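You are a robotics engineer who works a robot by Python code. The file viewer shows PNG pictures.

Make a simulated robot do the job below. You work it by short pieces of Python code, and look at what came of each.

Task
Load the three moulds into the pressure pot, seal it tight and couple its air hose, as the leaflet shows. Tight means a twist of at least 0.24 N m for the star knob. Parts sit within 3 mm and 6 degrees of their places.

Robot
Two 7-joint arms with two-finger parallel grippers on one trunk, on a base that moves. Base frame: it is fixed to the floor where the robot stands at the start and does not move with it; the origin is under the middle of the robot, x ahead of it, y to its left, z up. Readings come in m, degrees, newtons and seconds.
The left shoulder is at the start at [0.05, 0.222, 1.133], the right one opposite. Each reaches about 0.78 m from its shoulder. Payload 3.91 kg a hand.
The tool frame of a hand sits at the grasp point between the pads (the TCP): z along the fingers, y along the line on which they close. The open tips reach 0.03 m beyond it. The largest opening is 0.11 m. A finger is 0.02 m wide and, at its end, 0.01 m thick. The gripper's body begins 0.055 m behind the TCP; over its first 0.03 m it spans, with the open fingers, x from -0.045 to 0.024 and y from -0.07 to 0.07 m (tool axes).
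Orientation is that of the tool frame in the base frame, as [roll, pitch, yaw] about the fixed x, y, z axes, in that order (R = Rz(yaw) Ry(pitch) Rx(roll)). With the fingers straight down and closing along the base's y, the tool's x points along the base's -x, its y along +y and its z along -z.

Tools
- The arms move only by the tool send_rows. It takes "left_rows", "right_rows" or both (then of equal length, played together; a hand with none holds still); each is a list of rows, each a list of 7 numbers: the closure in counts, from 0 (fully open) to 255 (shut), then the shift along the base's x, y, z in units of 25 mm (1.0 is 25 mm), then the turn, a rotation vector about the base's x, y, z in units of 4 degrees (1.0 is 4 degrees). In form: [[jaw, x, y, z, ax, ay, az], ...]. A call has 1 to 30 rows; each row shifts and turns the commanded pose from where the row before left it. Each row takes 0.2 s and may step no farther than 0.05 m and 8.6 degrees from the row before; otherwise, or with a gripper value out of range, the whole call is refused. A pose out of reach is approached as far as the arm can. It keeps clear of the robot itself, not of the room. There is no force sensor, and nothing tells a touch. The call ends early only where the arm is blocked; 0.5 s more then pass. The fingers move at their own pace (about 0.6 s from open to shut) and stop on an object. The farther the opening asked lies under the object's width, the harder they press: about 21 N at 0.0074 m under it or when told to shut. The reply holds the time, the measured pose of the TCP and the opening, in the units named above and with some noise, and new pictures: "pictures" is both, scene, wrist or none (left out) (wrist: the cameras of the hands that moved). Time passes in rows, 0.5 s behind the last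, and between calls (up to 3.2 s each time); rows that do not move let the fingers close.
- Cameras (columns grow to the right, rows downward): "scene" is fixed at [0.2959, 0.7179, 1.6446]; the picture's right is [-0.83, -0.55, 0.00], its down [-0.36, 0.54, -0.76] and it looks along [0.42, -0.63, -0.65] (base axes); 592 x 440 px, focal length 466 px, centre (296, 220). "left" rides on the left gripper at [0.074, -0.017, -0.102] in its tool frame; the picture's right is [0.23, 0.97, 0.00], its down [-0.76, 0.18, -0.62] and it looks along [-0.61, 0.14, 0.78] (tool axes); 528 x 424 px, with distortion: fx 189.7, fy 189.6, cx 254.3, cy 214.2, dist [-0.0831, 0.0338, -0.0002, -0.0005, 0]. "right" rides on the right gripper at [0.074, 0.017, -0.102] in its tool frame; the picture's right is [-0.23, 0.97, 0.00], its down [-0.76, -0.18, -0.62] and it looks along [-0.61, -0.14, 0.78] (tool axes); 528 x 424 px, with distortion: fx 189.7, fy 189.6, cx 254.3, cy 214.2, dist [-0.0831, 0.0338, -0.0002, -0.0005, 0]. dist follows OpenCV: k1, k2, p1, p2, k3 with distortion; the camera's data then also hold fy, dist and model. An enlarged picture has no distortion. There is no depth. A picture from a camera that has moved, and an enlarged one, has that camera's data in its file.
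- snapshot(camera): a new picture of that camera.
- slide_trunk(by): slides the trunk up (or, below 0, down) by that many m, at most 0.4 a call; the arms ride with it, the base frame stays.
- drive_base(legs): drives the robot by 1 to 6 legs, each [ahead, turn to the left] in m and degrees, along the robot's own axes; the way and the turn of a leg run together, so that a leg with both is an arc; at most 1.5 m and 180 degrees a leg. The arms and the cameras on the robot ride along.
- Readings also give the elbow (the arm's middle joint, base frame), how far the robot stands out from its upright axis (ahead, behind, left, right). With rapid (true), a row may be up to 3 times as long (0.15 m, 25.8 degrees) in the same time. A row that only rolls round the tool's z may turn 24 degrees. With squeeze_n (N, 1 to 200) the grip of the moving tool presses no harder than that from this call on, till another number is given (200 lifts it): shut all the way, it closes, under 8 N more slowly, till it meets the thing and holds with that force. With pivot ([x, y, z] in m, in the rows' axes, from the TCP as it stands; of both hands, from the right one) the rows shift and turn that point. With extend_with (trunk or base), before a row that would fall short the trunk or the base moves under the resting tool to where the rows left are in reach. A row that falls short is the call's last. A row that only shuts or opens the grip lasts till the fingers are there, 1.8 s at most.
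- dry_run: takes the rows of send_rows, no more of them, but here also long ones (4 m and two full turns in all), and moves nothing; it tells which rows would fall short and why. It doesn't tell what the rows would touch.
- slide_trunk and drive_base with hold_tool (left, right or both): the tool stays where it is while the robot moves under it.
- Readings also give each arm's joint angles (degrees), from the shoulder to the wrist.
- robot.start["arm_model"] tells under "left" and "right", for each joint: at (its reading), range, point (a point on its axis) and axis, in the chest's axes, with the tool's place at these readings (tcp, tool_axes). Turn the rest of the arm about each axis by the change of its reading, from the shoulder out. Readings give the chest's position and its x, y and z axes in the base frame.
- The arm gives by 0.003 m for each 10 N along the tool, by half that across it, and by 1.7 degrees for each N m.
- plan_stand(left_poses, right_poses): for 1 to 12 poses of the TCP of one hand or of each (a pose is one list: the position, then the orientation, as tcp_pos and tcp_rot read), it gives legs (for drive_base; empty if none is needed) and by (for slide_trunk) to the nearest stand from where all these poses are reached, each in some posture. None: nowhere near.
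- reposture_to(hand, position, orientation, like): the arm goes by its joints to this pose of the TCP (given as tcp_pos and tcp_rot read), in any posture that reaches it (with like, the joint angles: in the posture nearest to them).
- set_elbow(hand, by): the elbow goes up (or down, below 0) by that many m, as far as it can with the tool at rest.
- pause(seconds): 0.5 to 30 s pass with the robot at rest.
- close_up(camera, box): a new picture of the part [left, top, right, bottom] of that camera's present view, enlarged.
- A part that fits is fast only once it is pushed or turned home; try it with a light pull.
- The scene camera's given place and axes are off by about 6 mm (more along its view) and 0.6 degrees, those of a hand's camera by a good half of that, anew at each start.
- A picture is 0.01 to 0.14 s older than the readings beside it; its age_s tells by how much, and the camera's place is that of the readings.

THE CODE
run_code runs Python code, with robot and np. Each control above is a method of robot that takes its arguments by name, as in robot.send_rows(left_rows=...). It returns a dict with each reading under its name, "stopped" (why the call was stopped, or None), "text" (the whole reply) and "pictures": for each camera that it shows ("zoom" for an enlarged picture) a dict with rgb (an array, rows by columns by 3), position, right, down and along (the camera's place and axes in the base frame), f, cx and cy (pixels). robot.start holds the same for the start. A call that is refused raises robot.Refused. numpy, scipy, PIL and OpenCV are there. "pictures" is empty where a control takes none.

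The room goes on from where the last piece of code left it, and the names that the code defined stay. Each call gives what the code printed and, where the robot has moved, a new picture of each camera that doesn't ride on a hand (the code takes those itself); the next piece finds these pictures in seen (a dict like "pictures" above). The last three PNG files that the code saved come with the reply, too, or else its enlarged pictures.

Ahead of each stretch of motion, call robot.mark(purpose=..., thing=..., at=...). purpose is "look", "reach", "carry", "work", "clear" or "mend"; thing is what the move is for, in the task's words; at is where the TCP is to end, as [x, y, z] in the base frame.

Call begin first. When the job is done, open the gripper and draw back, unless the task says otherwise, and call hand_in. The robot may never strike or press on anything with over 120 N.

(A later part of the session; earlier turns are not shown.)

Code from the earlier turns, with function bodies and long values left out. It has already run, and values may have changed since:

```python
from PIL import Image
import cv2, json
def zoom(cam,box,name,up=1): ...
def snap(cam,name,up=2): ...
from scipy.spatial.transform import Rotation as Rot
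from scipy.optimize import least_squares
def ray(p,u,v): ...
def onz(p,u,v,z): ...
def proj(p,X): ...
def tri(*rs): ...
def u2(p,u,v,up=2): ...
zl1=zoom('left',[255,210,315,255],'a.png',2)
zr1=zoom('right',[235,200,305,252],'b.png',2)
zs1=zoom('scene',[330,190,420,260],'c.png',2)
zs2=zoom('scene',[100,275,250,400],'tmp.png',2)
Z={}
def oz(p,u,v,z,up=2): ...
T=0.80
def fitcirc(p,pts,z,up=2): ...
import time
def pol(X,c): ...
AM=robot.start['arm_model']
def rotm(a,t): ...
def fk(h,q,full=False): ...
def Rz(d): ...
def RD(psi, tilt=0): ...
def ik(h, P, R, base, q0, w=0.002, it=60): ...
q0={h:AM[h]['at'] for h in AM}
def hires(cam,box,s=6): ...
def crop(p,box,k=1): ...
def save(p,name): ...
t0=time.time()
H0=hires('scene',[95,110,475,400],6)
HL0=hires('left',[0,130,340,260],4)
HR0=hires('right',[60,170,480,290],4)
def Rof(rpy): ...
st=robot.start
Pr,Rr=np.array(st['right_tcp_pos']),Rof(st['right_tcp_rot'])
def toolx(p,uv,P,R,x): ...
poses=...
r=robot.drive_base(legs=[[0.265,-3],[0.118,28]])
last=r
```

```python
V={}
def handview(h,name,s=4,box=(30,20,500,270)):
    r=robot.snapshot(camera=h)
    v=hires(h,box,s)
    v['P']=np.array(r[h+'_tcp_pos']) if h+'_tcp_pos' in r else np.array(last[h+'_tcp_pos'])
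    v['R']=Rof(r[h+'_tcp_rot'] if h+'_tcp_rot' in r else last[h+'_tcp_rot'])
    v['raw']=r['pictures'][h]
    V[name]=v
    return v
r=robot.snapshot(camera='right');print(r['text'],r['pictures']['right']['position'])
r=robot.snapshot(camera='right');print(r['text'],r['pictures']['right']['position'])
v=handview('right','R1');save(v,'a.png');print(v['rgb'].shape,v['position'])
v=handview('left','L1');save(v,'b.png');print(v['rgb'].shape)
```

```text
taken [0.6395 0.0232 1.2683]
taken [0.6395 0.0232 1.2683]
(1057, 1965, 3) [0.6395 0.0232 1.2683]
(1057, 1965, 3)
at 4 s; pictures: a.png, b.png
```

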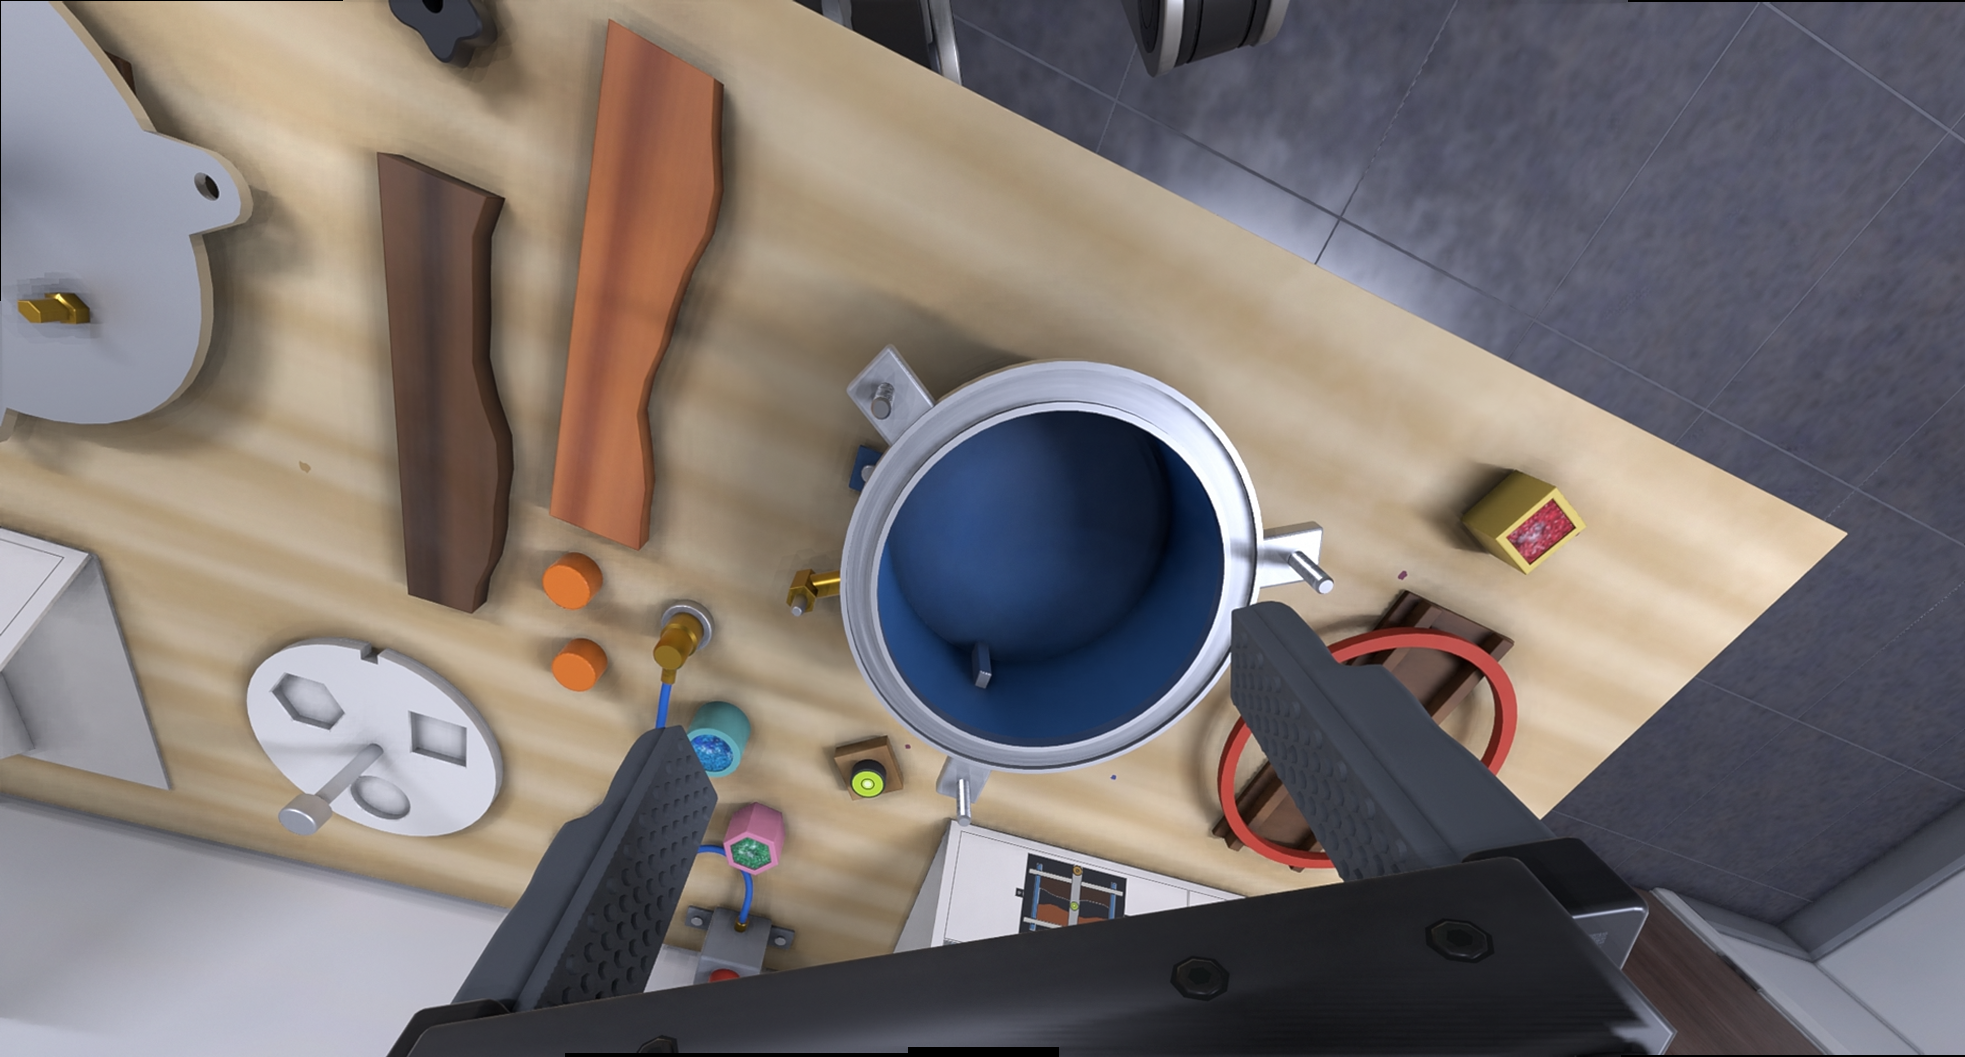

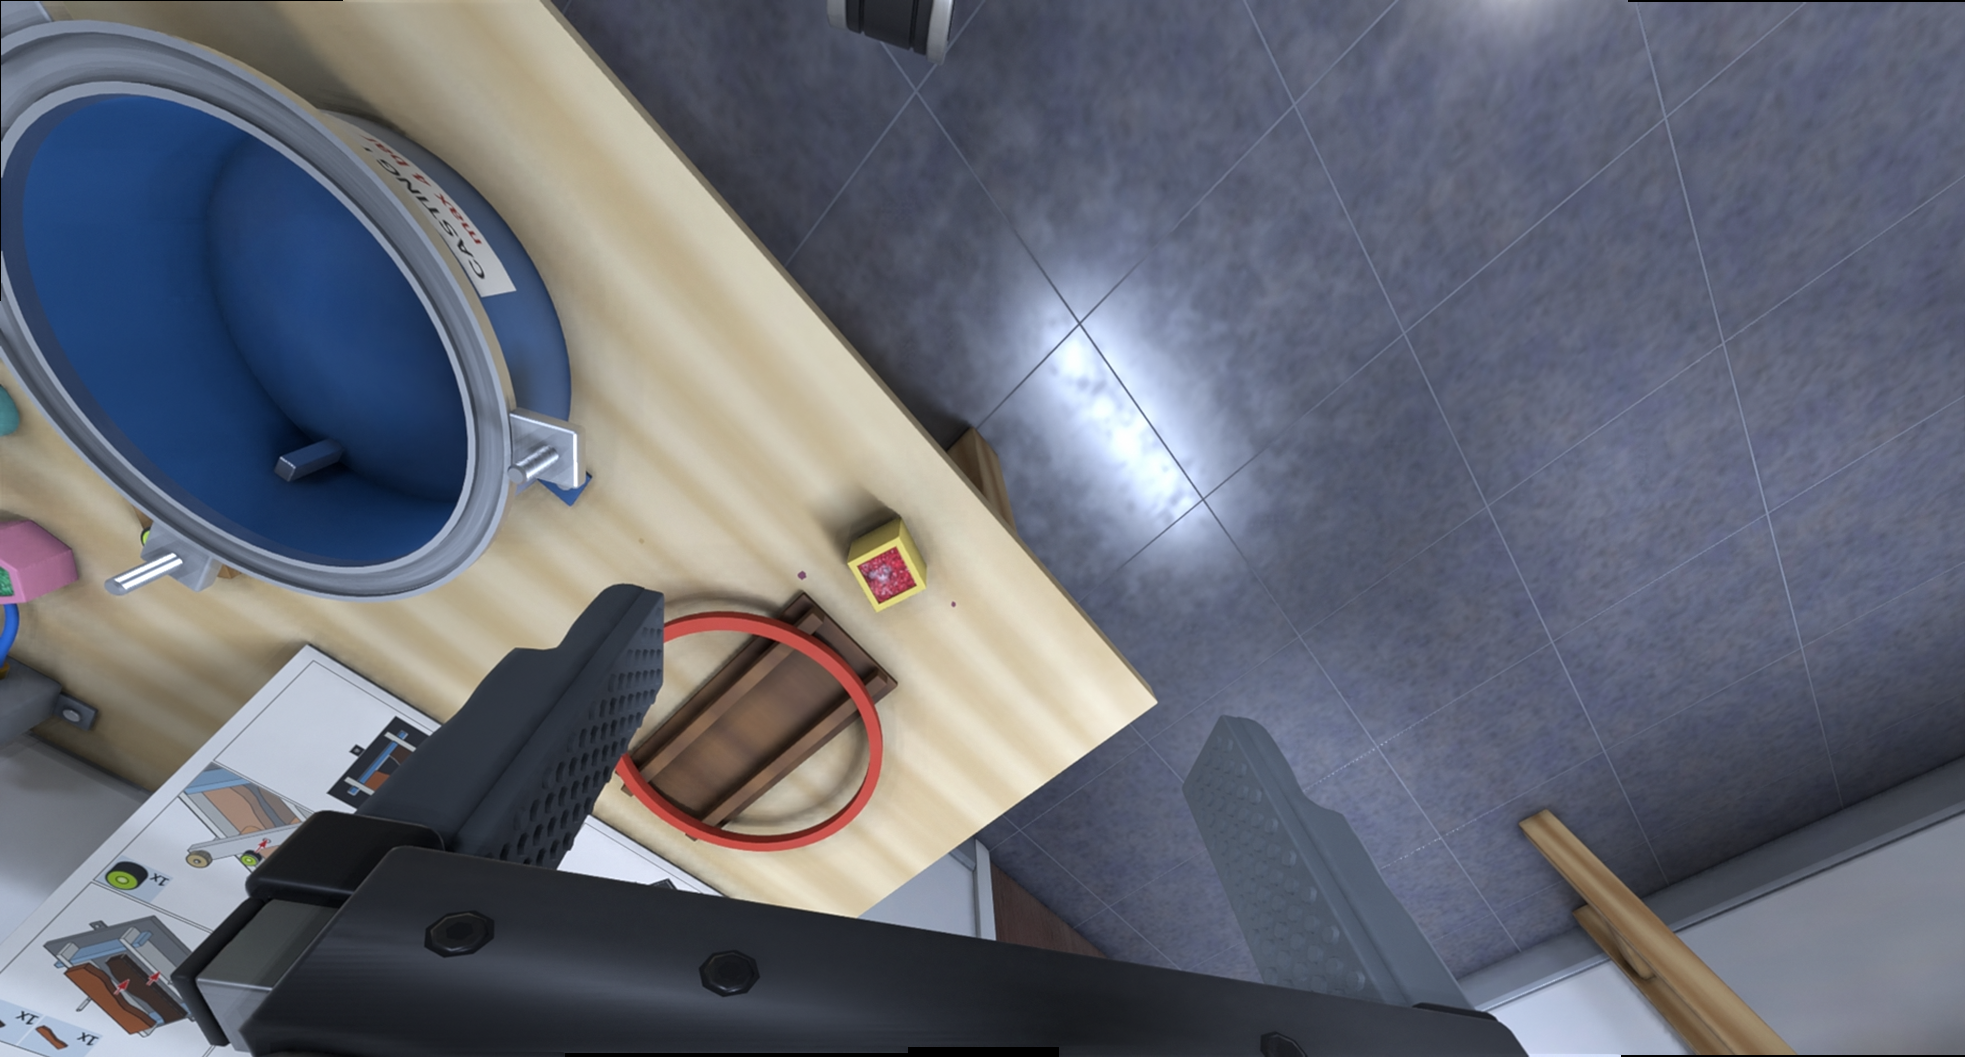

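```python
def reg(name,p,cam,grp,k=1.0):
    q={kk:p[kk] for kk in('position','right','down','along','rgb')}
    q.update(f=p['f']*k,cx=(p['cx']+.5)*k-.5,cy=(p['cy']+.5)*k-.5,cam=cam,grp=grp)
    if k!=1: q['rgb']=cv2.resize(p['rgb'],None,fx=k,fy=k,interpolation=cv2.INTER_CUBIC if k>1 else cv2.INTER_AREA)
    for kk in('P','R'):
        if kk in p:q[kk]=p[kk]
    VW[name]=q;return q
VW={}
reg('H0',H0,'scene',None);reg('H0s',H0,'scene',None,.6)
reg('HL0',HL0,'left','L0');reg('HR0',HR0,'right','R0');reg('zl1',zl1,'left','L0',2);reg('zr1',zr1,'right','R0',2)
reg('zs1',zs1,'scene',None,2);reg('zs2',zs2,'scene',None,2)
for k in Z: reg('Z'+k,Z[k],'scene',None,2)
reg('R1',V['R1'],'right','R1');reg('L1',V['L1'],'left','L1')
OBS={}
def ob(n,**kw):
    OBS.setdefault(n,{}).update(kw)
ob('t_speck1',zs2=(879,538),zl1=(217,503),R1=(1402,575),L1=(801,575),HR0=(1501,210))
ob('t_speck2',zs2=(792,855),zl1=(700,416),L1=(953,604),HR0=(1650,143))
ob('t_blue',zs2=(706,14),R1=(1113,777))
ob('t_tan1',zs2=(961,265),L1=(641,540))
ob('t_tan2',H0s=(883,262),R1=(304,466),HL0=(322,385))
ob('sqA',zs2=(937,563),zl1=(349,517),L1=(848,563),R1=(1498,542))
ob('sqB',zs2=(993,655),zl1=(472,414),L1=(904,537),R1=(1556,487))
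ob('sqC',zs2=(876,714),zl1=(604,493),L1=(927,586),R1=(1585,523))
ob('sqD',zs2=(825,620),zl1=(481,592),L1=(878,612),R1=(1527,574))
ob('t_sqB',zs2=(1002,724),zl1=(452,286),R1=(1513,470),L1=(900,518))
ob('k1',zs1=(762,428),zr1=(265,359),HL0=(381,202))
ob('w1a',zs1=(656,647),zr1=(584,253),R1=(609,19),HL0=(495,211))
ob('w1b',zs1=(522,753),zr1=(800,249),R1=(717,81))
ob('t_w1c',zs1=(513,820),zr1=(788,192),HL0=(578,219))
ob('t_w1d',zs1=(645,714),zr1=(579,198),HL0=(510,196))
ob('w2a',zs1=(595,261),zr1=(174,564),R1=(377,153),HL0=(357,261))
ob('w2b',zs1=(476,362),zr1=(377,548),R1=(489,197))
ob('t_w2c',zs1=(467,429),zr1=(376,490),R1=(504,198),HL0=(444,264))
ob('t_w2d',zs1=(585,328),zr1=(176,504),HL0=(373,246))
ob('w1e',Zcoup=(932,692),R1=(640,550));ob('w2e',Zcoup=(956,116),R1=(472,613))
ob('w1f',Zpot=(906,137),R1=(550,515));ob('w2f',Zhose=(1137,313),R1=(408,595))
ob('lidh1',Zlid=(356,673),R1=(206,186),HL0=(245,277),HR0=(710,319))
ob('lidh2',Zlid=(196,255),HL0=(85,376))
ob('k3',Zlid=(1074,309),HR0=(353,291))
ob('rsq0',Zrack=(547,569),R1=(412,750));ob('rsq1',Zrack=(680,637),R1=(409,710));ob('rsq2',Zrack=(551,716),R1=(467,727));ob('rsq3',Zrack=(423,647),R1=(466,767))
ob('rhead',Zrack=(603,144),R1=(299,819))
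ob('s1',Zpot=(301,172),R1=(965,821),L1=(114,587))
ob('s2',Zpot=(936,255),R1=(882,408))
ob('s3',Zpot=(470,622),R1=(1326,586),L1=(518,474))
ob('rib',Zpot=(405,443),R1=(982,683),L1=(286,469))
ob('coup',Zcoup=(489,458),R1=(668,655))
ob('or1',Zcoup=(536,252),R1=(577,668));ob('or2',Zcoup=(908,405),R1=(569,583))
ob('hexm',Zhose=(397,445),R1=(749,854))
ob('bolt1',Zhose=(70,431),R1=(781,940),L1=(71,715))
CAL={}
def corr(v,cal=None,usegrp=True):
    cal=CAL if cal is None else cal
    Rc=np.array([v['right'],v['down'],v['along']]).T
    U,_,Vt=np.linalg.svd(Rc);Rc=U@Vt
    pos=np.array(v['position'],float)
    e=cal.get(v['cam'],np.zeros(6)).copy()
    if usegrp and v.get('grp') in cal: e=e+cal[v['grp']]
    pos=pos+Rc@e[:3];Rc=Rc@Rot.from_rotvec(e[3:]).as_matrix()
    q=dict(v);q.update(position=pos,right=Rc[:,0],down=Rc[:,1],along=Rc[:,2]);return q
def BA(verbose=True):
    global CAL,PTS,T
    grps=sorted({VW[v]['grp'] for o in OBS.values() for v in o if VW[v]['grp']})
    keys=['scene','left','right']+grps
    names=[n for n in OBS if len(OBS[n])>=2]
    X0=[tri(*[ray(corr(VW[v]),*uv) for v,uv in OBS[n].items()])[0] for n in names]
    x0=np.r_[np.concatenate([CAL.get(k,np.zeros(6)) for k in keys]),np.ravel(X0),T]
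    sig={'scene':np.r_[.005,.005,.01,[np.radians(.45)]*3],'left':np.r_[[.003]*3,[np.radians(.3)]*3],'right':np.r_[[.003]*3,[np.radians(.3)]*3]}
    sg=np.r_[[.0005]*3,[np.radians(.08)]*3]
    byv={}
    for i,n in enumerate(names):
        for v,uv in OBS[n].items(): byv.setdefault(v,[]).append((i,uv))
    tab=[i for i,n in enumerate(names) if n.startswith('t_')]
    def res(x,det=False):
        cal={k:x[6*i:6*i+6] for i,k in enumerate(keys)};X=x[6*len(keys):-1].reshape(-1,3)
        out=[];info=[]
        for v,l in byv.items():
            c=corr(VW[v],cal);idx=[i for i,_ in l]
            d=proj(c,X[idx])-np.array([uv for _,uv in l])
            s=max(1.2,c['f']/ (2500 if c['cam']=='scene' else 900))
            out.append((d/s).ravel())
            if det: info+=[(round(float(np.hypot(*dd)/s),1),names[i],v,np.round(dd,1)) for i,dd in zip(idx,d)]
        out.append((X[tab,2]-x[-1])/.0003)
        for k in keys: out.append(cal[k]/sig.get(k,sg))
        return info if det else np.concatenate(out)
    r=least_squares(res,x0,loss='soft_l1',f_scale=2,x_scale=np.r_[np.tile([1e-3]*6,len(keys)),[1e-3]*(len(x0)-6*len(keys))])
    x=r.x;CAL={k:x[6*i:6*i+6] for i,k in enumerate(keys)};PTS=dict(zip(names,x[6*len(keys):-1].reshape(-1,3)));T=x[-1]
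    cov=np.linalg.inv(r.jac.T@r.jac);sd=np.sqrt(np.diag(cov))
    if verbose:
        print('T',T,'+-',sd[-1],'rms',np.sqrt(np.mean(r.fun**2)))
        for i,k in enumerate(keys): print(k,np.round(CAL[k][:3]*1e3,1),np.round(np.degrees(CAL[k][3:]),2),'sd',np.round(sd[6*i:6*i+3]*1e3,1),np.round(np.degrees(sd[6*i+3:6*i+6]),2))
        for i in sorted(res(x,True),key=lambda a:-a[0])[:8]:print(i)
BA()
for n,p in PTS.items():print(n,p)
```

```text
T 0.7989855894396813 +- 0.0030043582554102463 rms 0.6339050106423092
scene [1.  2.7 9.5] [-0.21 -0.04 -0.15] sd [2.1 2.8 2.5] [0.14 0.15 0.12]
left [-0.7 -0.7  0.5] [-0.26  0.35 -0.18] sd [1.9 2.  2.1] [0.15 0.15 0.14]
right [-1.1 -1.3 -4.4] [ 0.39  0.21 -0.12] sd [2.6 2.2 2.4] [0.13 0.13 0.14]
L0 [-0.1  0.1 -0.1] [-0.03 -0.04  0.02] sd [0.5 0.5 0.5] [0.07 0.07 0.07]
L1 [ 0.1 -0.1  0.1] [ 0.02  0.06 -0.03] sd [0.5 0.5 0.5] [0.07 0.07 0.07]
R0 [ 0.3 -0.2 -0.1] [0.05 0.04 0.05] sd [0.5 0.5 0.5] [0.08 0.07 0.07]
R1 [-0.3  0.1 -0. ] [-0.03 -0.02 -0.06] sd [0.5 0.5 0.5] [0.07 0.07 0.07]
(3.7, 'sqB', 'L1', array([-4.3, -1.1]))
(2.9, 'sqA', 'R1', array([-1.5, -3.1]))
(2.7, 'rib', 'R1', array([ 0.3, -3.3]))
(2.4, 'or1', 'R1', array([-0. ,  2.9]))
(2.3, 'or2', 'R1', array([0.1, 2.8]))
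(2.2, 'sqC', 'R1', array([0.6, 2.6]))
(2.1, 'w1b', 'R1', array([-2.4, -0.8]))
(1.9, 'w1a', 'HL0', array([-0.6, -2.3]))
t_speck1 [0.7443 0.3435 0.7989]
t_speck2 [0.6977 0.4321 0.7989]
t_blue [0.9308 0.2199 0.799 ]
t_tan1 [0.7891 0.2532 0.799 ]
t_tan2 [ 0.8246 -0.3154  0.799 ]
sqA [0.7054 0.3574 0.8368]
sqB [0.6739 0.371  0.8365]
sqC [0.6883 0.4018 0.8359]
sqD [0.7193 0.3882 0.8364]
t_sqB [0.6753 0.3705 0.7991]
k1 [ 0.6111 -0.1972  0.8216]
w1a [ 0.6015 -0.128   0.8178]
w1b [ 0.6104 -0.0847  0.8174]
t_w1c [ 0.6098 -0.0851  0.799 ]
t_w1d [ 0.6015 -0.1278  0.799 ]
w2a [ 0.6671 -0.2311  0.8185]
w2b [ 0.6726 -0.1855  0.8184]
t_w2c [ 0.6728 -0.1864  0.799 ]
t_w2d [ 0.667  -0.2315  0.799 ]
w1e [ 0.8235 -0.1198  0.8198]
w2e [ 0.8868 -0.2233  0.8193]
w1f [ 0.8156 -0.1714  0.8165]
w2f [ 0.8835 -0.2611  0.8174]
lidh1 [ 0.6957 -0.3061  0.8249]
lidh2 [ 0.8264 -0.464   0.8254]
k3 [ 0.6009 -0.5887  0.821 ]
rsq0 [ 1.0106 -0.2858  0.8118]
rsq1 [ 0.9753 -0.281   0.8118]
rsq2 [ 0.9801 -0.2433  0.8129]
rsq3 [ 1.0156 -0.2496  0.8122]
rhead [ 1.0114 -0.3083  0.8976]
s1 [0.8852 0.0898 0.9449]
s2 [0.6961 0.0111 0.9445]
s3 [0.7227 0.2145 0.9434]
rib [0.848  0.0943 0.8487]
coup [ 0.8724 -0.0949  0.8515]
or1 [ 0.9098 -0.1592  0.8266]
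or2 [ 0.8524 -0.16    0.8261]
hexm [ 1.0336 -0.0392  0.8361]
bolt1 [ 1.1577 -0.0092  0.8075]
at 4 s; pictures: none, as the robot has not moved
```

```python
from scipy.ndimage import map_coordinates,gaussian_filter
def circ(c,r,a0=0,a1=360,n=72,R=None):
    a=np.radians(np.linspace(a0,a1,n));P=np.stack([r*np.cos(a),r*np.sin(a),0*a],1)
    return (P if R is None else P@R.T)+np.array(c,float)
def seg(a,b,n=8,m=0.12):
    t=np.linspace(m,1-m,n)[:,None];return np.array(a)*(1-t)+np.array(b)*t
def poly(c,r,n,a0,m=.12,k=8):
    v=[np.array(c)+[r*np.cos(np.radians(a0+360*i/n)),r*np.sin(np.radians(a0+360*i/n)),0] for i in range(n+1)]
    return [seg(v[i],v[i+1],k,m) for i in range(n)]
_G={}
def smooth(v):
    k=id(v['rgb'])
    if k not in _G:_G[k]=(v['rgb'],gaussian_filter(v['rgb'].astype(np.float32),(1,1,0)))
    return _G[k][1]
def edges(v,uv,nr,w,thr):
    im=smooth(v);s=np.arange(-w-1,w+1.01,.5)
    pts=uv[:,None,:]+s[None,:,None]*nr[:,None,:]
    prof=np.stack([map_coordinates(im[...,c],[pts[...,1],pts[...,0]],order=1,mode='nearest') for c in range(3)],-1)
    g=np.linalg.norm(prof[:,2:]-prof[:,:-2],axis=2);ss=s[1:-1]
    loc=np.zeros_like(g,bool);loc[:,1:-1]=(g[:,1:-1]>=g[:,:-2])&(g[:,1:-1]>g[:,2:])
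    sc=g*loc*np.exp(-.5*(ss/(w*.7))**2);j=np.clip(sc.argmax(1),1,len(ss)-2);i=np.arange(len(uv))
    a,b,c=g[i,j-1],g[i,j],g[i,j+1];off=ss[j]+.5*np.clip(.5*(a-c)/np.minimum(a-2*b+c,-1e-6),-1,1)
    h,wd=im.shape[:2]
    ok=(b>thr)&(sc.max(1)>0)&(uv[:,0]>2)&(uv[:,0]<wd-3)&(uv[:,1]>2)&(uv[:,1]<h-3)
    return off,ok
def efit(model,x0,views,ws=(6,4,2.5,2),thr=3,prior=None,quiet=False):
    # model(x,name)->list of polylines
    x=np.array(x0,float);C={n:(corr(VW[n]) if isinstance(n,str) else n) for n in views}
    for w in ws:
        tg={}
        for n,c in C.items():
            L=[]
            for pl in model(x,n):
                uv=proj(c,pl);t=np.gradient(uv,axis=0);t/=np.linalg.norm(t,axis=1)[:,None]+1e-9;nr=np.stack([-t[:,1],t[:,0]],1)
                off,ok=edges(c,uv,nr,w,thr);L.append((uv+off[:,None]*nr,nr,ok))
            tg[n]=tuple(np.concatenate(a) for a in zip(*L))
        def res(x):
            o=[(((proj(c,np.concatenate(model(x,n)))-tg[n][0])*tg[n][1]).sum(1))[tg[n][2]] for n,c in C.items()]
            if prior is not None:o.append(np.atleast_1d(prior(x)))
            return np.concatenate(o)
        r=least_squares(res,x,loss='cauchy',f_scale=max(.6,w/4),x_scale='jac');x=r.x
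    if not quiet:print('fit',np.round(x,4),'med',round(float(np.median(np.abs(r.fun))),2),'n',len(r.fun))
    return x
def overlay(n,curves,k=None,pad=30,size=900,col=(255,0,255),around=None):
    c=corr(VW[n]) if isinstance(n,str) else n
    uv=proj(c,np.concatenate(curves if around is None else around));h,w=c['rgb'].shape[:2]
    lo=np.maximum(uv.min(0)-pad,0);hi=np.minimum(uv.max(0)+pad,[w,h])
    k=k or size/max(hi-lo)
    q=crop(c,[lo[0],lo[1],hi[0],hi[1]],k);im=q['rgb'].copy()
    for pl in curves:
        for u,v in proj(q,pl): 
            if abs(u)<1e4 and abs(v)<1e4: cv2.circle(im,(int(u*16),int(v*16)),20,col,-1,cv2.LINE_AA,4)
    return im
def side(ims,name):
    h=max(i.shape[0] for i in ims)
    save(np.concatenate([np.pad(i,((0,h-i.shape[0]),(0,6),(0,0))) for i in ims],1),name)
cs=np.mean([PTS[k] for k in('s1','s2','s3')],0);print(cs,[pol(PTS[k],cs[:2]) for k in('s1','s2','s3')],pol(PTS['rib'],cs[:2]))
def mpot(x,n): return [circ([x[0],x[1],x[2]],x[3]),circ([x[0],x[1],x[2]],x[4]),circ([x[0],x[1],x[2]],x[5]),circ([x[0],x[1],x[2]],x[6])]
xp=efit(mpot,[cs[0],cs[1],.911,.0855,.089,.1015,.104],['H0','R1','L1'],ws=(5,3,2,2))
side([overlay(n,mpot(xp,n),size=950) for n in ['H0','R1']],'a.png')
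side([overlay(n,mpot(xp,n),size=950) for n in ['L1']],'b.png')
```

```text
[0.768  0.1052 0.9443] [(0.1182, -7.4), (0.1184, -127.4), (0.1184, 112.5)] (0.0808, -7.7)
fit [0.7687 0.1046 0.9104 0.0845 0.0877 0.1026 0.1026] med 0.35 n 800
at 4 s; pictures: a.png, b.png
```

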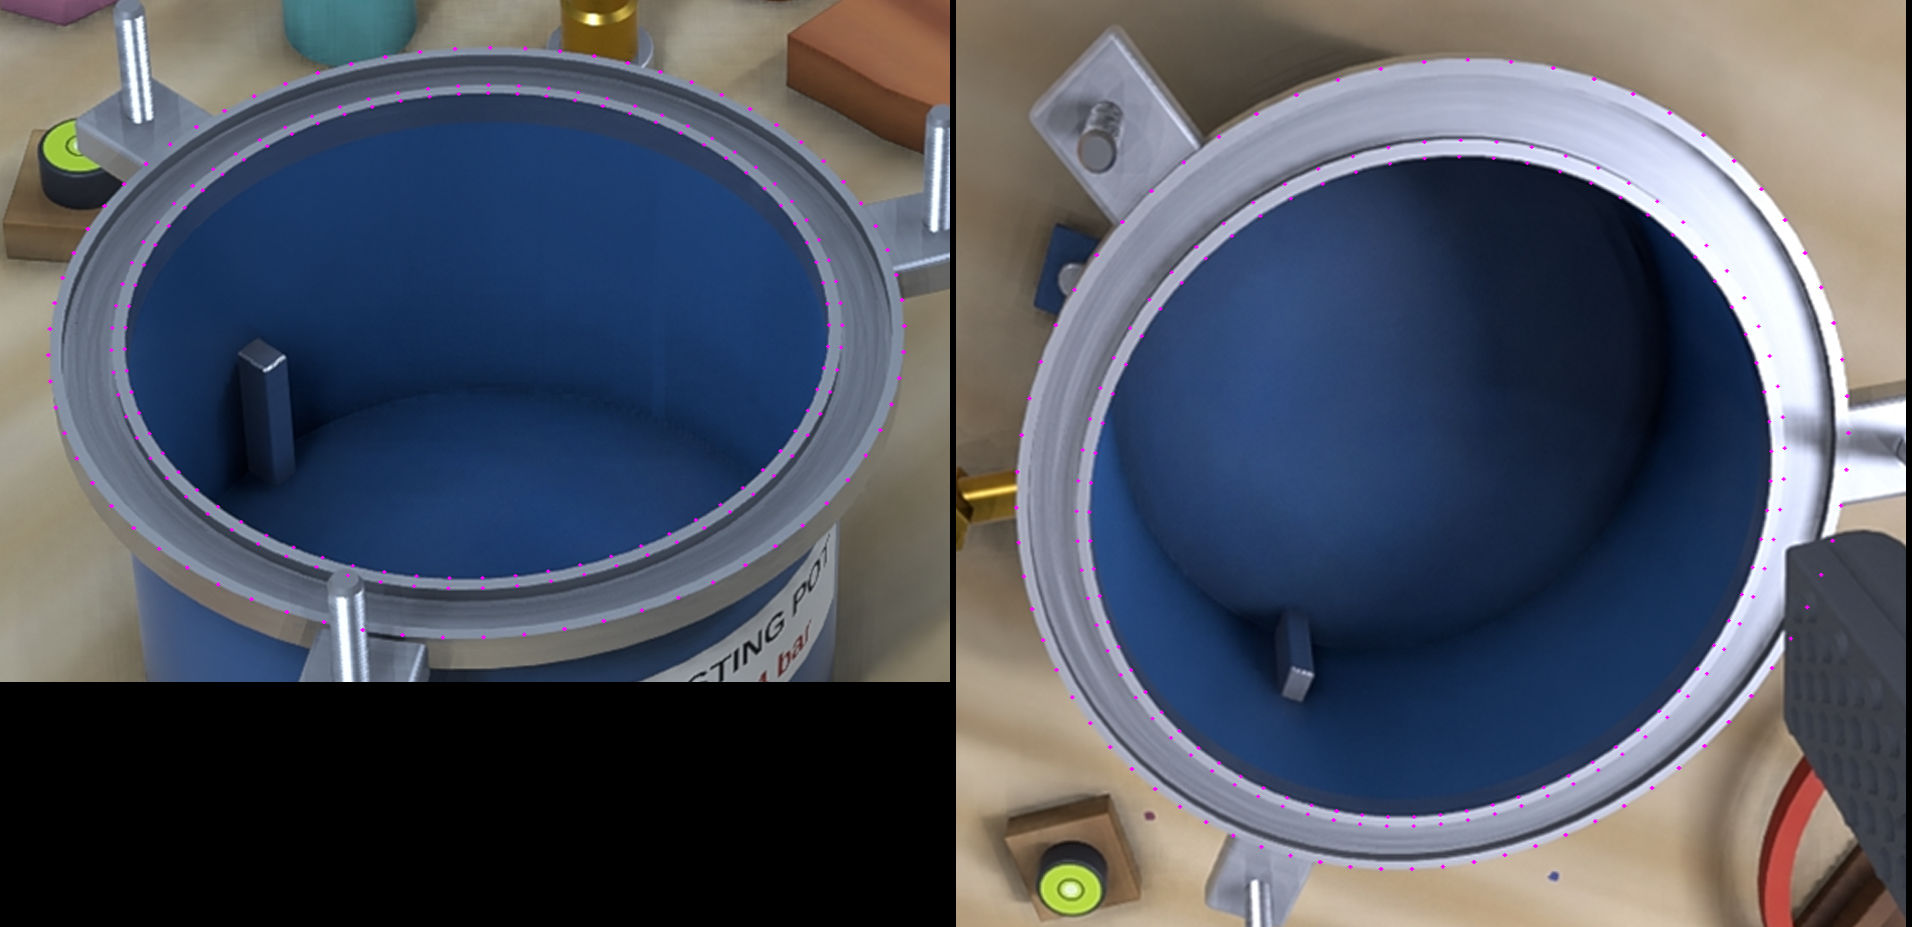

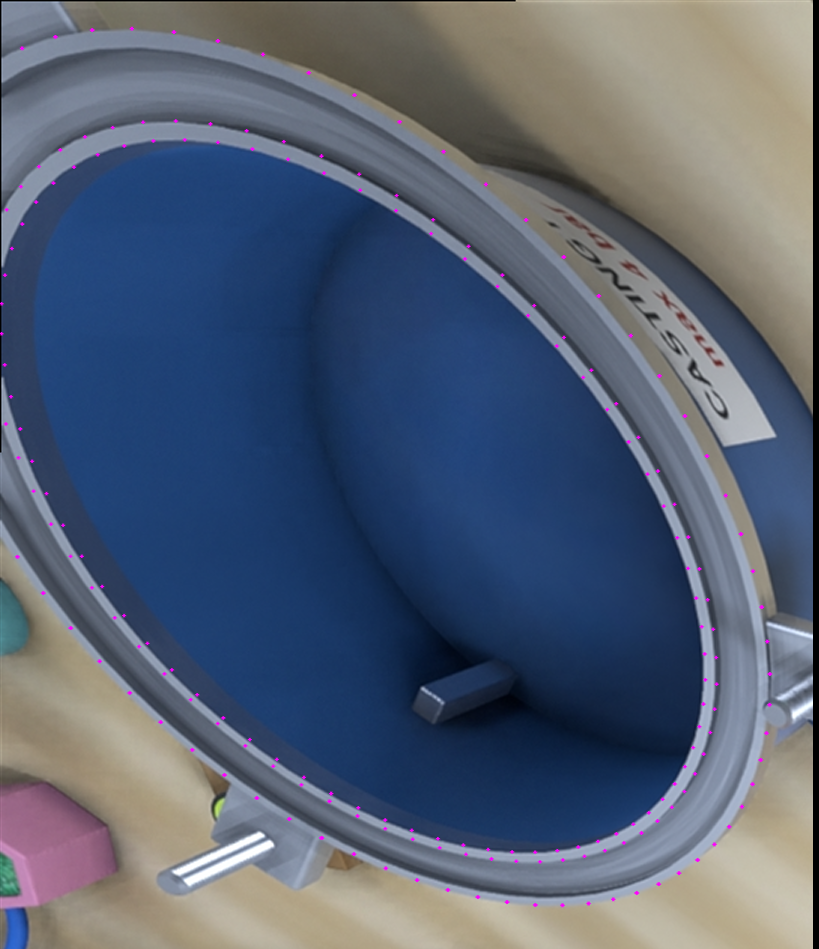

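```python
def mrack(x,n,outer=True):
    c=np.array([x[0],x[1],x[2]]);a=x[3];e=lambda d:np.array([np.cos(np.radians(a+d)),np.sin(np.radians(a+d)),0])
    L=[circ(c,x[4],a+8,a+352)]
    L+=poly(c+x[5]*e(-60),x[6]*2**.5,4,a+45)
    L+=poly(c+x[5]*e(60),x[7],6,a+30)
    L+=[circ(c+x[5]*e(180),x[8],n=30)]
    return L
xr=efit(mrack,[1.0114,-.3083,.812,171.3,.081,.0485,.018,.0225,.021],['H0','R1'],ws=(8,5,3,2))
side([overlay(n,mrack(xr,n),size=900) for n in ['H0','R1']],'a.png')
from scipy.ndimage import gaussian_filter1d
def RS(s): return RD(s[3],s[4])@rotm([1,0,0],np.radians(s[5]))
def jawc(w): return float(np.clip(255*(1-w/.1102),0,255))
CMD={'right':np.r_[last['right_tcp_pos'],205.45,0,0,0.],'left':np.r_[last['left_tcp_pos'],205.55,0,0,0.]}
def W(h,prev,p=None,psi=None,tilt=None,t2=None,w=None,dz=0,d=None):
    s=np.array(prev,float).copy()
    if p is not None:s[:3]=p
    if d is not None:s[:3]+=d
    s[2]+=dz
    if psi is not None:s[3]=psi
    if tilt is not None:s[4]=tilt
    if t2 is not None:s[5]=t2
    if w is not None:s[6]=jawc(w)
    return s
def plan(h,wps,v=.035,om=8.0,round_=1.0,ease=2.0,n=None):
    S=[CMD[h].copy()];sp=[]
    for k in wps:
        k=dict(k);sp.append(k.pop('v',v));S.append(W(h,S[-1],**k))
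    S=np.array(S);D=np.diff(S,axis=0)
    c=np.maximum.reduce([np.linalg.norm(D[:,:3],axis=1)/np.array(sp),np.linalg.norm(D[:,3:6],axis=1)/om,np.abs(D[:,6])/90,np.full(len(D),1e-3)])
    u=np.r_[0,np.cumsum(c)];N=int(u[-1]*40)+2;uu=np.linspace(0,u[-1],N)
    X=np.stack([np.interp(uu,u,S[:,j]) for j in range(7)],1)
    if round_>0 and len(D)>1:
        m=min(N-1,int(160*round_));Xp=np.r_[2*X[0]-X[m:0:-1],X,2*X[-1]-X[-2:-m-2:-1]]
        X=gaussian_filter1d(Xp,40*round_*.6,axis=0,truncate=min(4,m/(24*round_)))[m:m+N];X[0]=S[0];X[-1]=S[-1]
    n=n or max(1,int(np.ceil(u[-1]+ease)))
    tt=np.linspace(0,1,2001);ta=min(.5,max(1e-3,ease/n));vel=np.minimum(1,np.minimum(tt,1-tt)/ta);ss=np.r_[0,np.cumsum((vel[1:]+vel[:-1]))];ss/=ss[-1]
    us=np.interp(np.arange(n+1)/n,tt,ss)*u[-1]
    return np.stack([np.interp(us,uu,X[:,j]) for j in range(7)],1)
def torows(X):
    rows=[]
    for a,b in zip(X[:-1],X[1:]):
        rv=np.degrees(Rot.from_matrix(RS(b)@RS(a).T).as_rotvec())
        rows.append([float(np.clip(round(b[6]),0,255))]+[float(x) for x in np.r_[(b[:3]-a[:3])/.025,rv/4]])
    return rows
LOG=[]
def go(dry=False,pics='none',sq=None,quiet=False,**paths):
    global last
    n=max(len(X) for X in paths.values())
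    paths={h:np.r_[X,np.repeat(X[-1:],n-len(X),0)] for h,X in paths.items()}
    rows={h:torows(X) for h,X in paths.items()}
    if dry:
        if n>31:
            idx=np.unique(np.linspace(0,n-1,31).round().astype(int));rows={h:torows(X[idx]) for h,X in paths.items()}
        r=robot.dry_run(**{h+'_rows':x for h,x in rows.items()});print(n-1,'rows;',r['text']);return r
    for i in range(0,n-1,30):
        kw={h+'_rows':x[i:i+30] for h,x in rows.items()}
        if sq is not None:kw['squeeze_n']=sq
        r=robot.send_rows(pictures=pics,**kw);last=r
        for h,X in paths.items():CMD[h]=X[min(i+30,n-1)].copy()
        if r['stopped']: print('STOPPED',r['stopped']);print(r['text']);return r
    for h in paths:
        e=np.array(r[h+'_tcp_pos'])-CMD[h][:3];er=np.degrees(Rot.from_matrix(Rof(r[h+'_tcp_rot'])@RS(CMD[h]).T).as_rotvec())
        LOG.append((h,r['time'],CMD[h].copy(),e,er))
        if not quiet:print(h,'t',r['time'],'cmd',np.round(CMD[h],4),'err mm',np.round(e*1e3,1),'deg',np.round(er,2),'w',r[h+'_grip_width'],'q',r[h+'_joint angles'],'elb',r[h+'_elbow'],'chest',r['chest position'][2])
    ex=[l for l in r['text'].split('\n') if not any(l.startswith(k) for k in('time','left_','right_','trunk travel','robot x','stands','chest'))]
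    if ex:print(ex)
    return r
X=plan('right',[dict(p=[.93,-.22,1.08],psi=180,w=.07),dict(p=[1.0114,-.3083,.985],psi=171.5,w=.06)],v=.04)
go(dry=True,right=X)
X2=plan('right',[dict(p=[1.0114,-.3083,.985],psi=171.5),dict(dz=-.095),dict(dz=.13),dict(p=[.7687,.1046,1.04],psi=-7.4),dict(dz=-.145)],v=.04)
go(dry=True,right=X2)
```

```text
fit [  1.0141  -0.3107   0.8111 170.8267   0.0808   0.0479   0.0182   0.0226
   0.0206] med 0.49 n 361
15 rows; every row is in reach
46 rows; every row is in reach
at 4 s; pictures: scene, a.png
```

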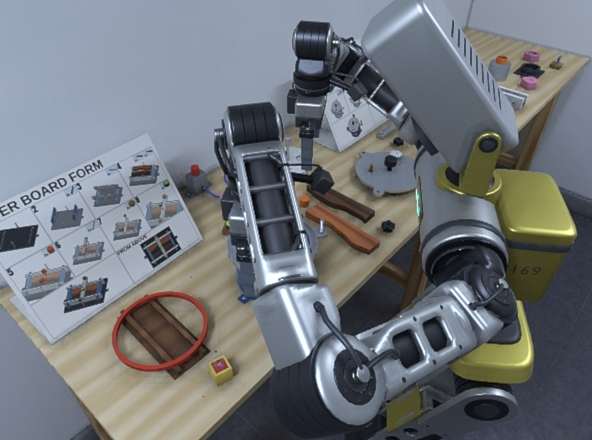

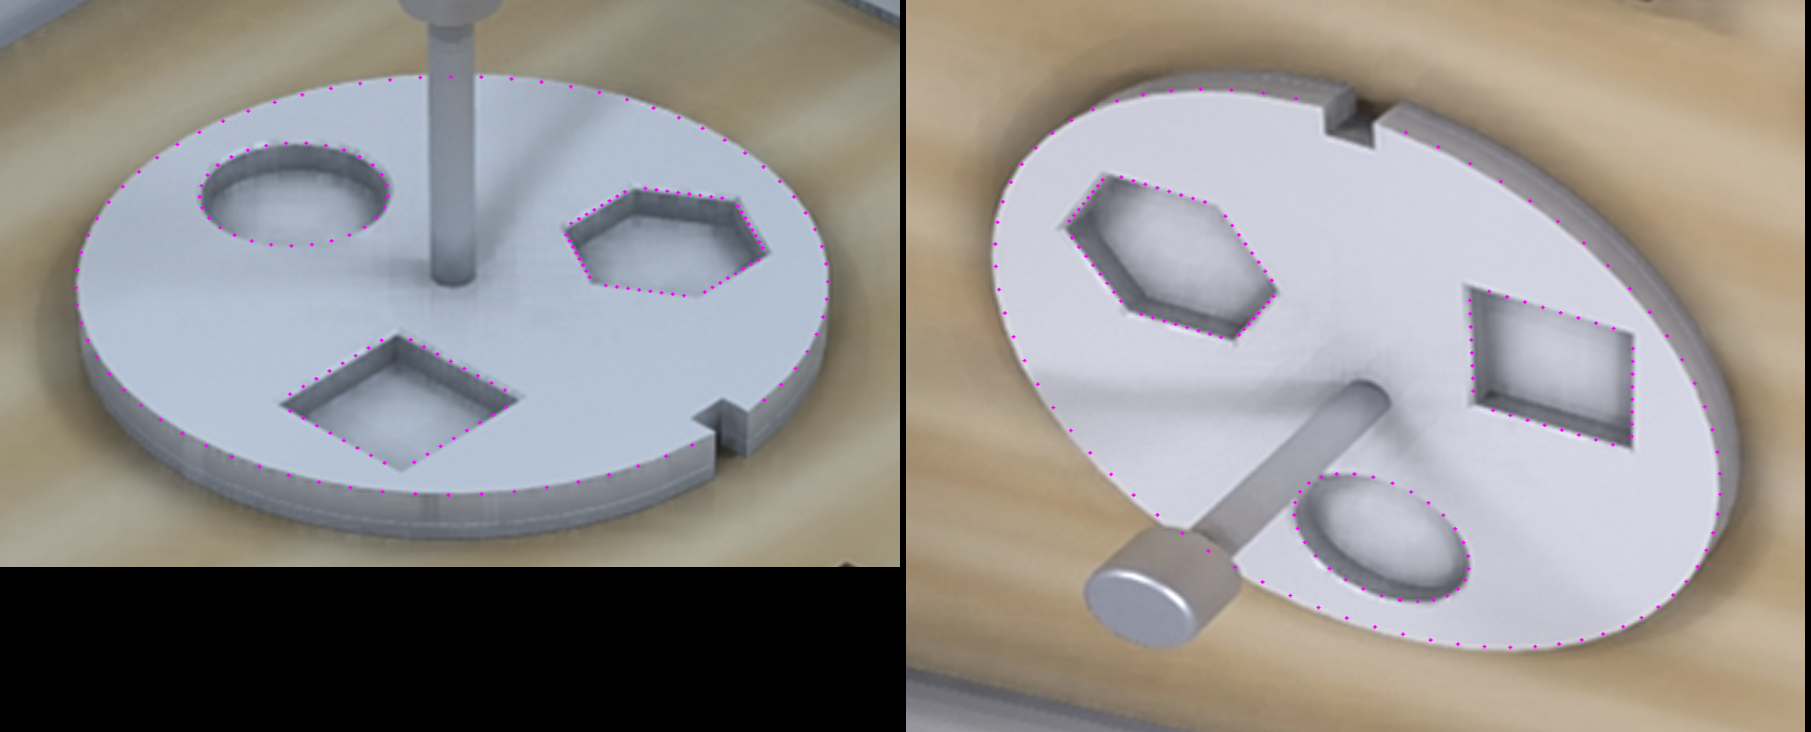

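```python
robot.mark(purpose='reach',thing='mould rack',at=[1.014,-.311,.89])
X=plan('right',[dict(p=[.95,-.245,1.06],psi=180,w=.07),dict(p=[1.0135,-.3102,.975],psi=171,w=.06)],v=.04)
r=go(right=X)
def hv(h,name,s=4,box=(30,0,500,270)):
    v=hires(h,box,s);v['P']=np.array(last[h+'_tcp_pos']);v['R']=Rof(last[h+'_tcp_rot']);v['cmd']=CMD[h].copy();v['w']=last[h+'_grip_width']
    q=reg(name,v,h,name);q['cmd']=v['cmd'];q['w']=v['w'];return q
v=hv('right','R2');save(v,'a.png');print(v['rgb'].shape)
```

```text
right t 7.1 cmd [  1.0135  -0.3102   0.975  171.       0.       0.     116.1615] err mm [ 1.5  0.2 -0.6] deg [ 0.28 -0.15  0.2 ] w 0.0599 q [97.8, 72.5, -95.3, 62.7, -88.7, 92.8, -155.6] elb [0.7324, -0.3656, 1.1453] chest 1.1359
["right joints allow a turn about the tool's z of: [320.0, -10.0]"]
(1140, 1965, 3)
at 7 s; pictures: scene, a.png
```

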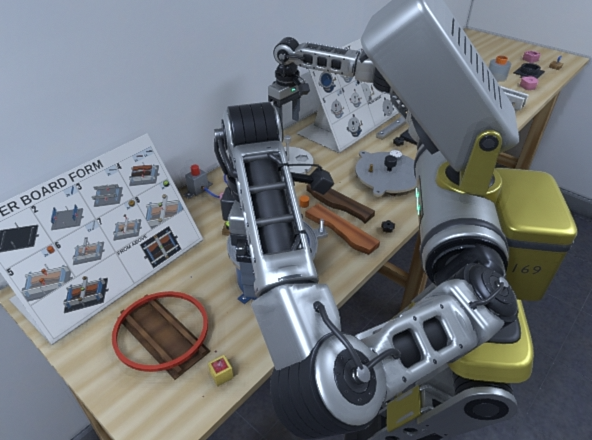

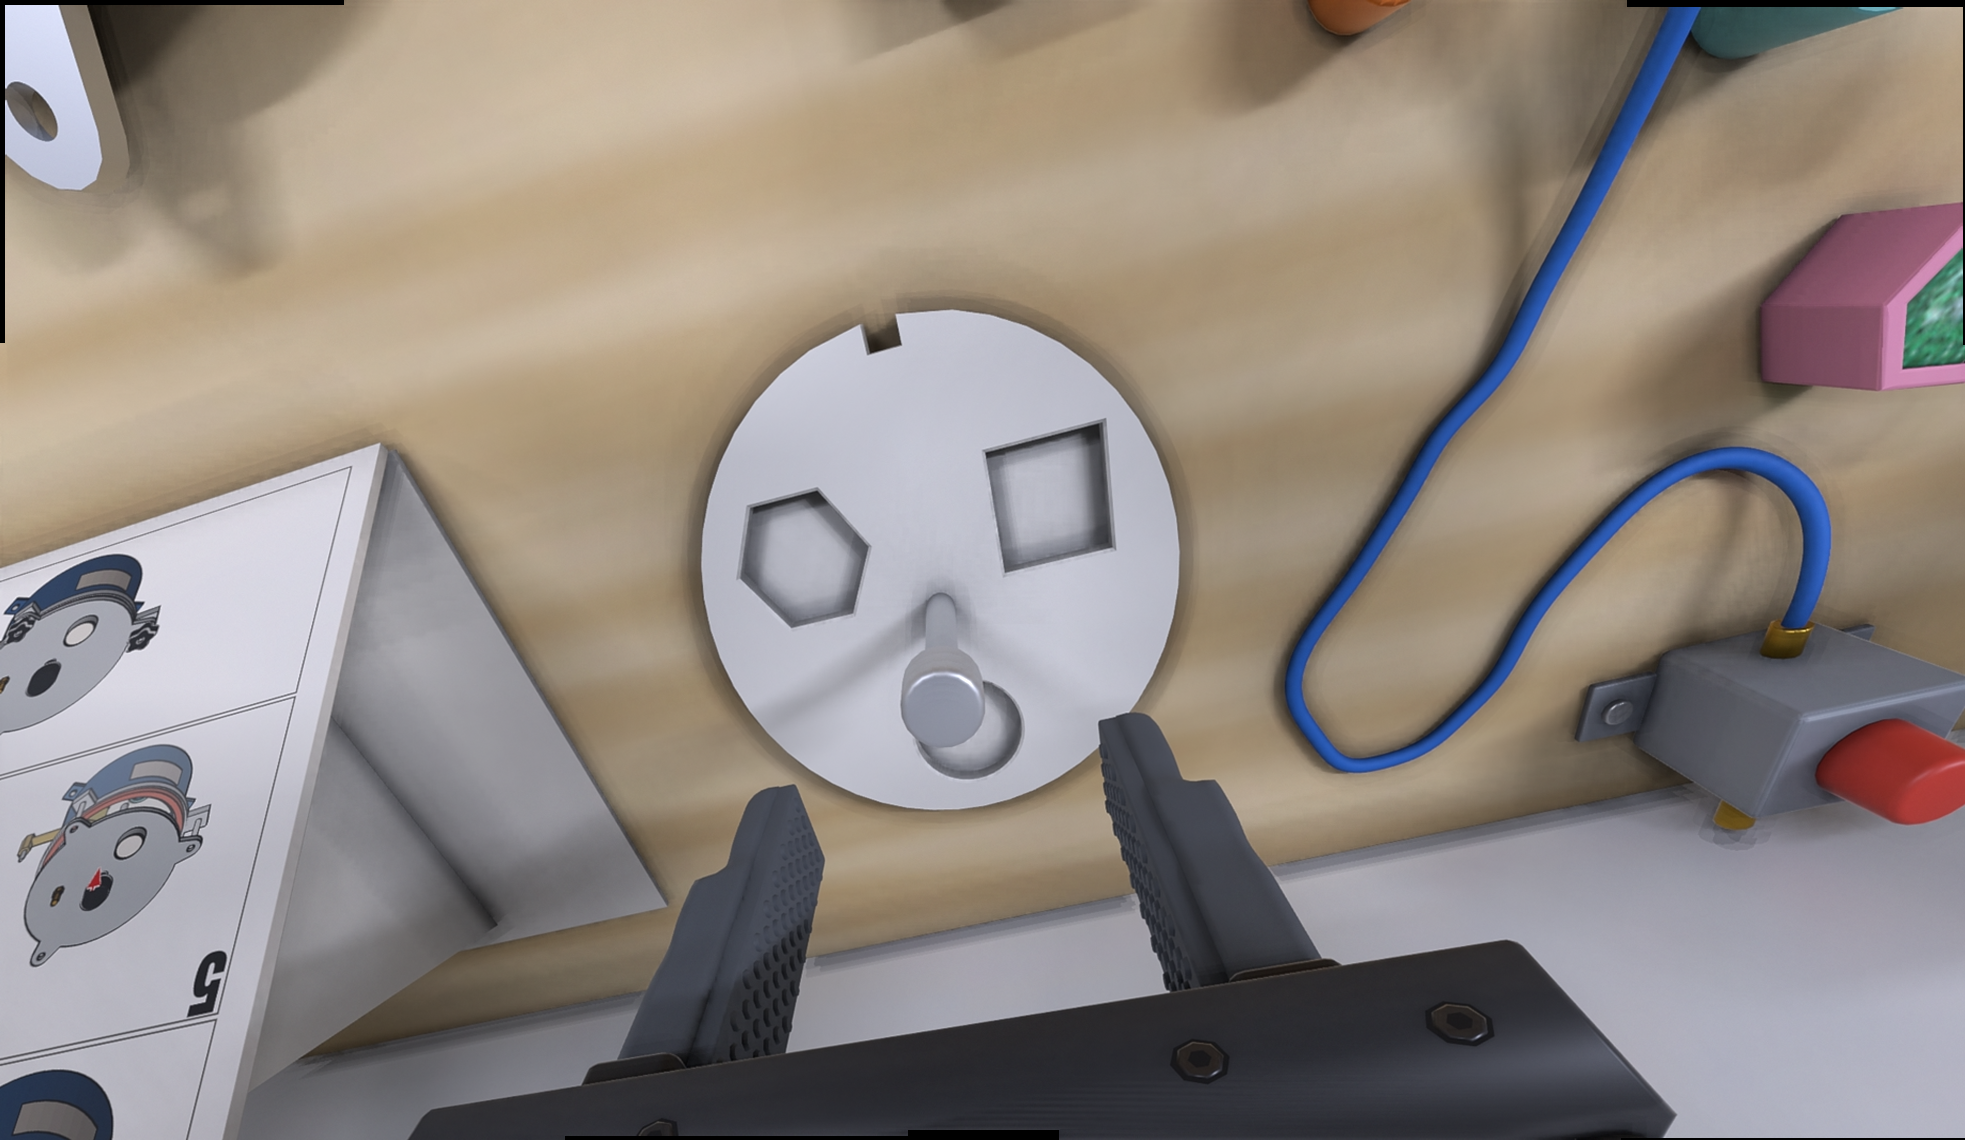

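```python
ob('rsq0',R2=(1004,575));ob('rsq1',R2=(984,451));ob('rsq2',R2=(1106,419));ob('rsq3',R2=(1116,549));ob('rhead',R2=(943,707));ob('lidh2',R2=(32,112))
for i,(a,b) in enumerate(zip([(724,461),(801,417),(907,427),(942,484),(867,530),(756,517)],[(854,615),(792,628),(738,577),(748,506),(818,488),(871,546)])): ob('rhx%d'%i,Zrack=a,R2=b)
for i,(a,b) in enumerate(zip([(884,676),(860,661),(893,640),(918,654)],[(896,313),(902,345),(868,354),(861,324)])): ob('rn%d'%i,Zrack=a,R2=b)
ob('bolt2',R1=(697,917),R2=(1618,712))
VW['R1']['w']=VW['L1']['w']=.1102
FO=[('R2',-1,1,(793,785)),('R2',-1,-1,(824,860)),('R2',1,1,(1099,720)),('R2',1,-1,(1102,775)),('R1',-1,1,(681,726)),('R1',-1,-1,(716,797)),('R1',1,1,(1232,611)),('R1',1,-1,(1232,701)),
 ('L1',-1,1,(663,593)),('L1',-1,-1,(663,683)),('L1',1,1,(1221,716)),('L1',1,-1,(1183,789))]
FP=np.array([.009,.03,0.])
def BA(verbose=True,top=6):
    global CAL,PTS,T,FP
    grps=sorted({VW[v]['grp'] for o in OBS.values() if len(o)>=2 for v in o if VW[v]['grp']})
    keys=['scene','left','right']+grps
    names=[n for n in OBS if len(OBS[n])>=2]
    X0=[tri(*[ray(corr(VW[v]),*uv) for v,uv in OBS[n].items()])[0] for n in names]
    x0=np.r_[np.concatenate([CAL.get(k,np.zeros(6)) for k in keys]),np.ravel(X0),FP,T]
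    sig={'scene':np.r_[.005,.005,.01,[np.radians(.45)]*3],'left':np.r_[[.003]*3,[np.radians(.3)]*3],'right':np.r_[[.003]*3,[np.radians(.3)]*3]}
    sg=np.r_[[.0006]*3,[np.radians(.08)]*3]
    byv={}
    for i,n in enumerate(names):
        for v,uv in OBS[n].items(): byv.setdefault(v,[]).append((i,uv))
    tab=[i for i,n in enumerate(names) if n.startswith('t_')]
    def res(x,det=False):
        cal={k:x[6*i:6*i+6] for i,k in enumerate(keys)};X=x[6*len(keys):-4].reshape(-1,3);fp=x[-4:-1]
        out=[];info=[]
        for v,l in byv.items():
            c=corr(VW[v],cal);idx=[i for i,_ in l]
            d=proj(c,X[idx])-np.array([uv for _,uv in l])
            s=max(1.2,c['f']/ (2500 if c['cam']=='scene' else 900))
            out.append((d/s).ravel())
            if det: info+=[(round(float(np.hypot(*dd)/s),1),names[i],v,np.round(dd,1)) for i,dd in zip(idx,d)]
        cc={v:corr(VW[v],cal,False) for v in {f[0] for f in FO}}
        for v,sy,sx,uv in FO:
            w=VW[v];d=proj(cc[v],w['P']+w['R']@np.array([sx*fp[0],sy*(w['w']/2+fp[2]),fp[1]]))[0]-uv;out.append(d/2.5)
            if det: info.append((round(float(np.hypot(*d)/2.5),1),'finger',v,np.round(d,1)))
        out.append((fp-[.009,.03,0])/[.002,.001,.0007])
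        out.append((X[tab,2]-x[-1])/.0003)
        for k in keys: out.append(cal[k]/sig.get(k,sg))
        return info if det else np.concatenate(out)
    r=least_squares(res,x0,loss='soft_l1',f_scale=2,x_scale=1e-3)
    x=r.x;CAL={k:x[6*i:6*i+6] for i,k in enumerate(keys)};PTS=dict(zip(names,x[6*len(keys):-4].reshape(-1,3)));T=x[-1];FP=x[-4:-1]
    cov=np.linalg.inv(r.jac.T@r.jac);sd=np.sqrt(np.diag(cov))
    if verbose:
        print('T',round(T,4),'+-',round(sd[-1],4),'rms',round(np.sqrt(np.mean(r.fun**2)),2),'finger',FP)
        for i,k in enumerate(keys): print(k,np.round(CAL[k][:3]*1e3,1),np.round(np.degrees(CAL[k][3:]),2),*(['sd',np.round(sd[6*i:6*i+3]*1e3,1),np.round(np.degrees(sd[6*i+3:6*i+6]),2)] if i<3 else []))
        for i in sorted(res(x,True),key=lambda a:-a[0])[:top]:print(i)
BA()
print(PTS['rhead'])
xr=efit(mrack,np.r_[PTS['rhead'][:2],PTS['rsq0'][2],xr[3:]],['H0','R1','R2'],ws=(8,5,3,2))
side([overlay(n,mrack(xr,n),size=900) for n in ['H0','R2']],'a.png')
xp=efit(mpot,np.r_[np.mean([PTS[k] for k in('s1','s2','s3')],0)[:2],PTS['s1'][2]-.034,.0848,.088,.1,.103],['H0','R1','L1'],ws=(5,3,2,2))
```

```text
T 0.7974 +- 0.0017 rms 0.88 finger [0.0094 0.0302 0.0003]
scene [1.7 1.9 6.1] [-0.2  -0.17 -0.2 ] sd [1.8 2.1 1.7] [0.1  0.08 0.09]
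left [-1.1  0.  -0.4] [-0.27  0.43 -0.3 ] sd [0.4 0.7 1.3] [0.12 0.1  0.08]
right [-3.5  0.6 -3.9] [ 0.38  0.28 -0.22] sd [0.3 0.7 1.4] [0.11 0.09 0.08]
L0 [-0.4 -0.  -0. ] [-0.01 -0.06  0.03]
L1 [-0.1  0.1  0.4] [-0.02  0.05 -0.04]
R0 [ 0.3 -0.4 -0.2] [0.08 0.05 0.05]
R1 [-0.   0.1 -0.2] [-0.07  0.02 -0.04]
R2 [-0.1  0.1 -0.1] [ 0.02 -0.04 -0.04]
(12.1, 'finger', 'R2', array([ 0.7, 30.2]))
(3.7, 'sqB', 'L1', array([-4.4, -1. ]))
(3.0, 'sqA', 'R1', array([-1.4, -3.2]))
(2.8, 'rib', 'R1', array([ 0.3, -3.3]))
(2.5, 'or1', 'R1', array([-0.,  3.]))
(2.4, 'or2', 'R1', array([0.1, 2.8]))
[ 1.017  -0.3116  0.8958]
fit [  1.0179  -0.312    0.8108 170.8343   0.0808   0.048    0.0185   0.0225
   0.0203] med 0.53 n 524
fit [0.7717 0.1039 0.9093 0.085  0.0882 0.1003 0.1033] med 0.36 n 806
at 7 s; pictures: a.png
```

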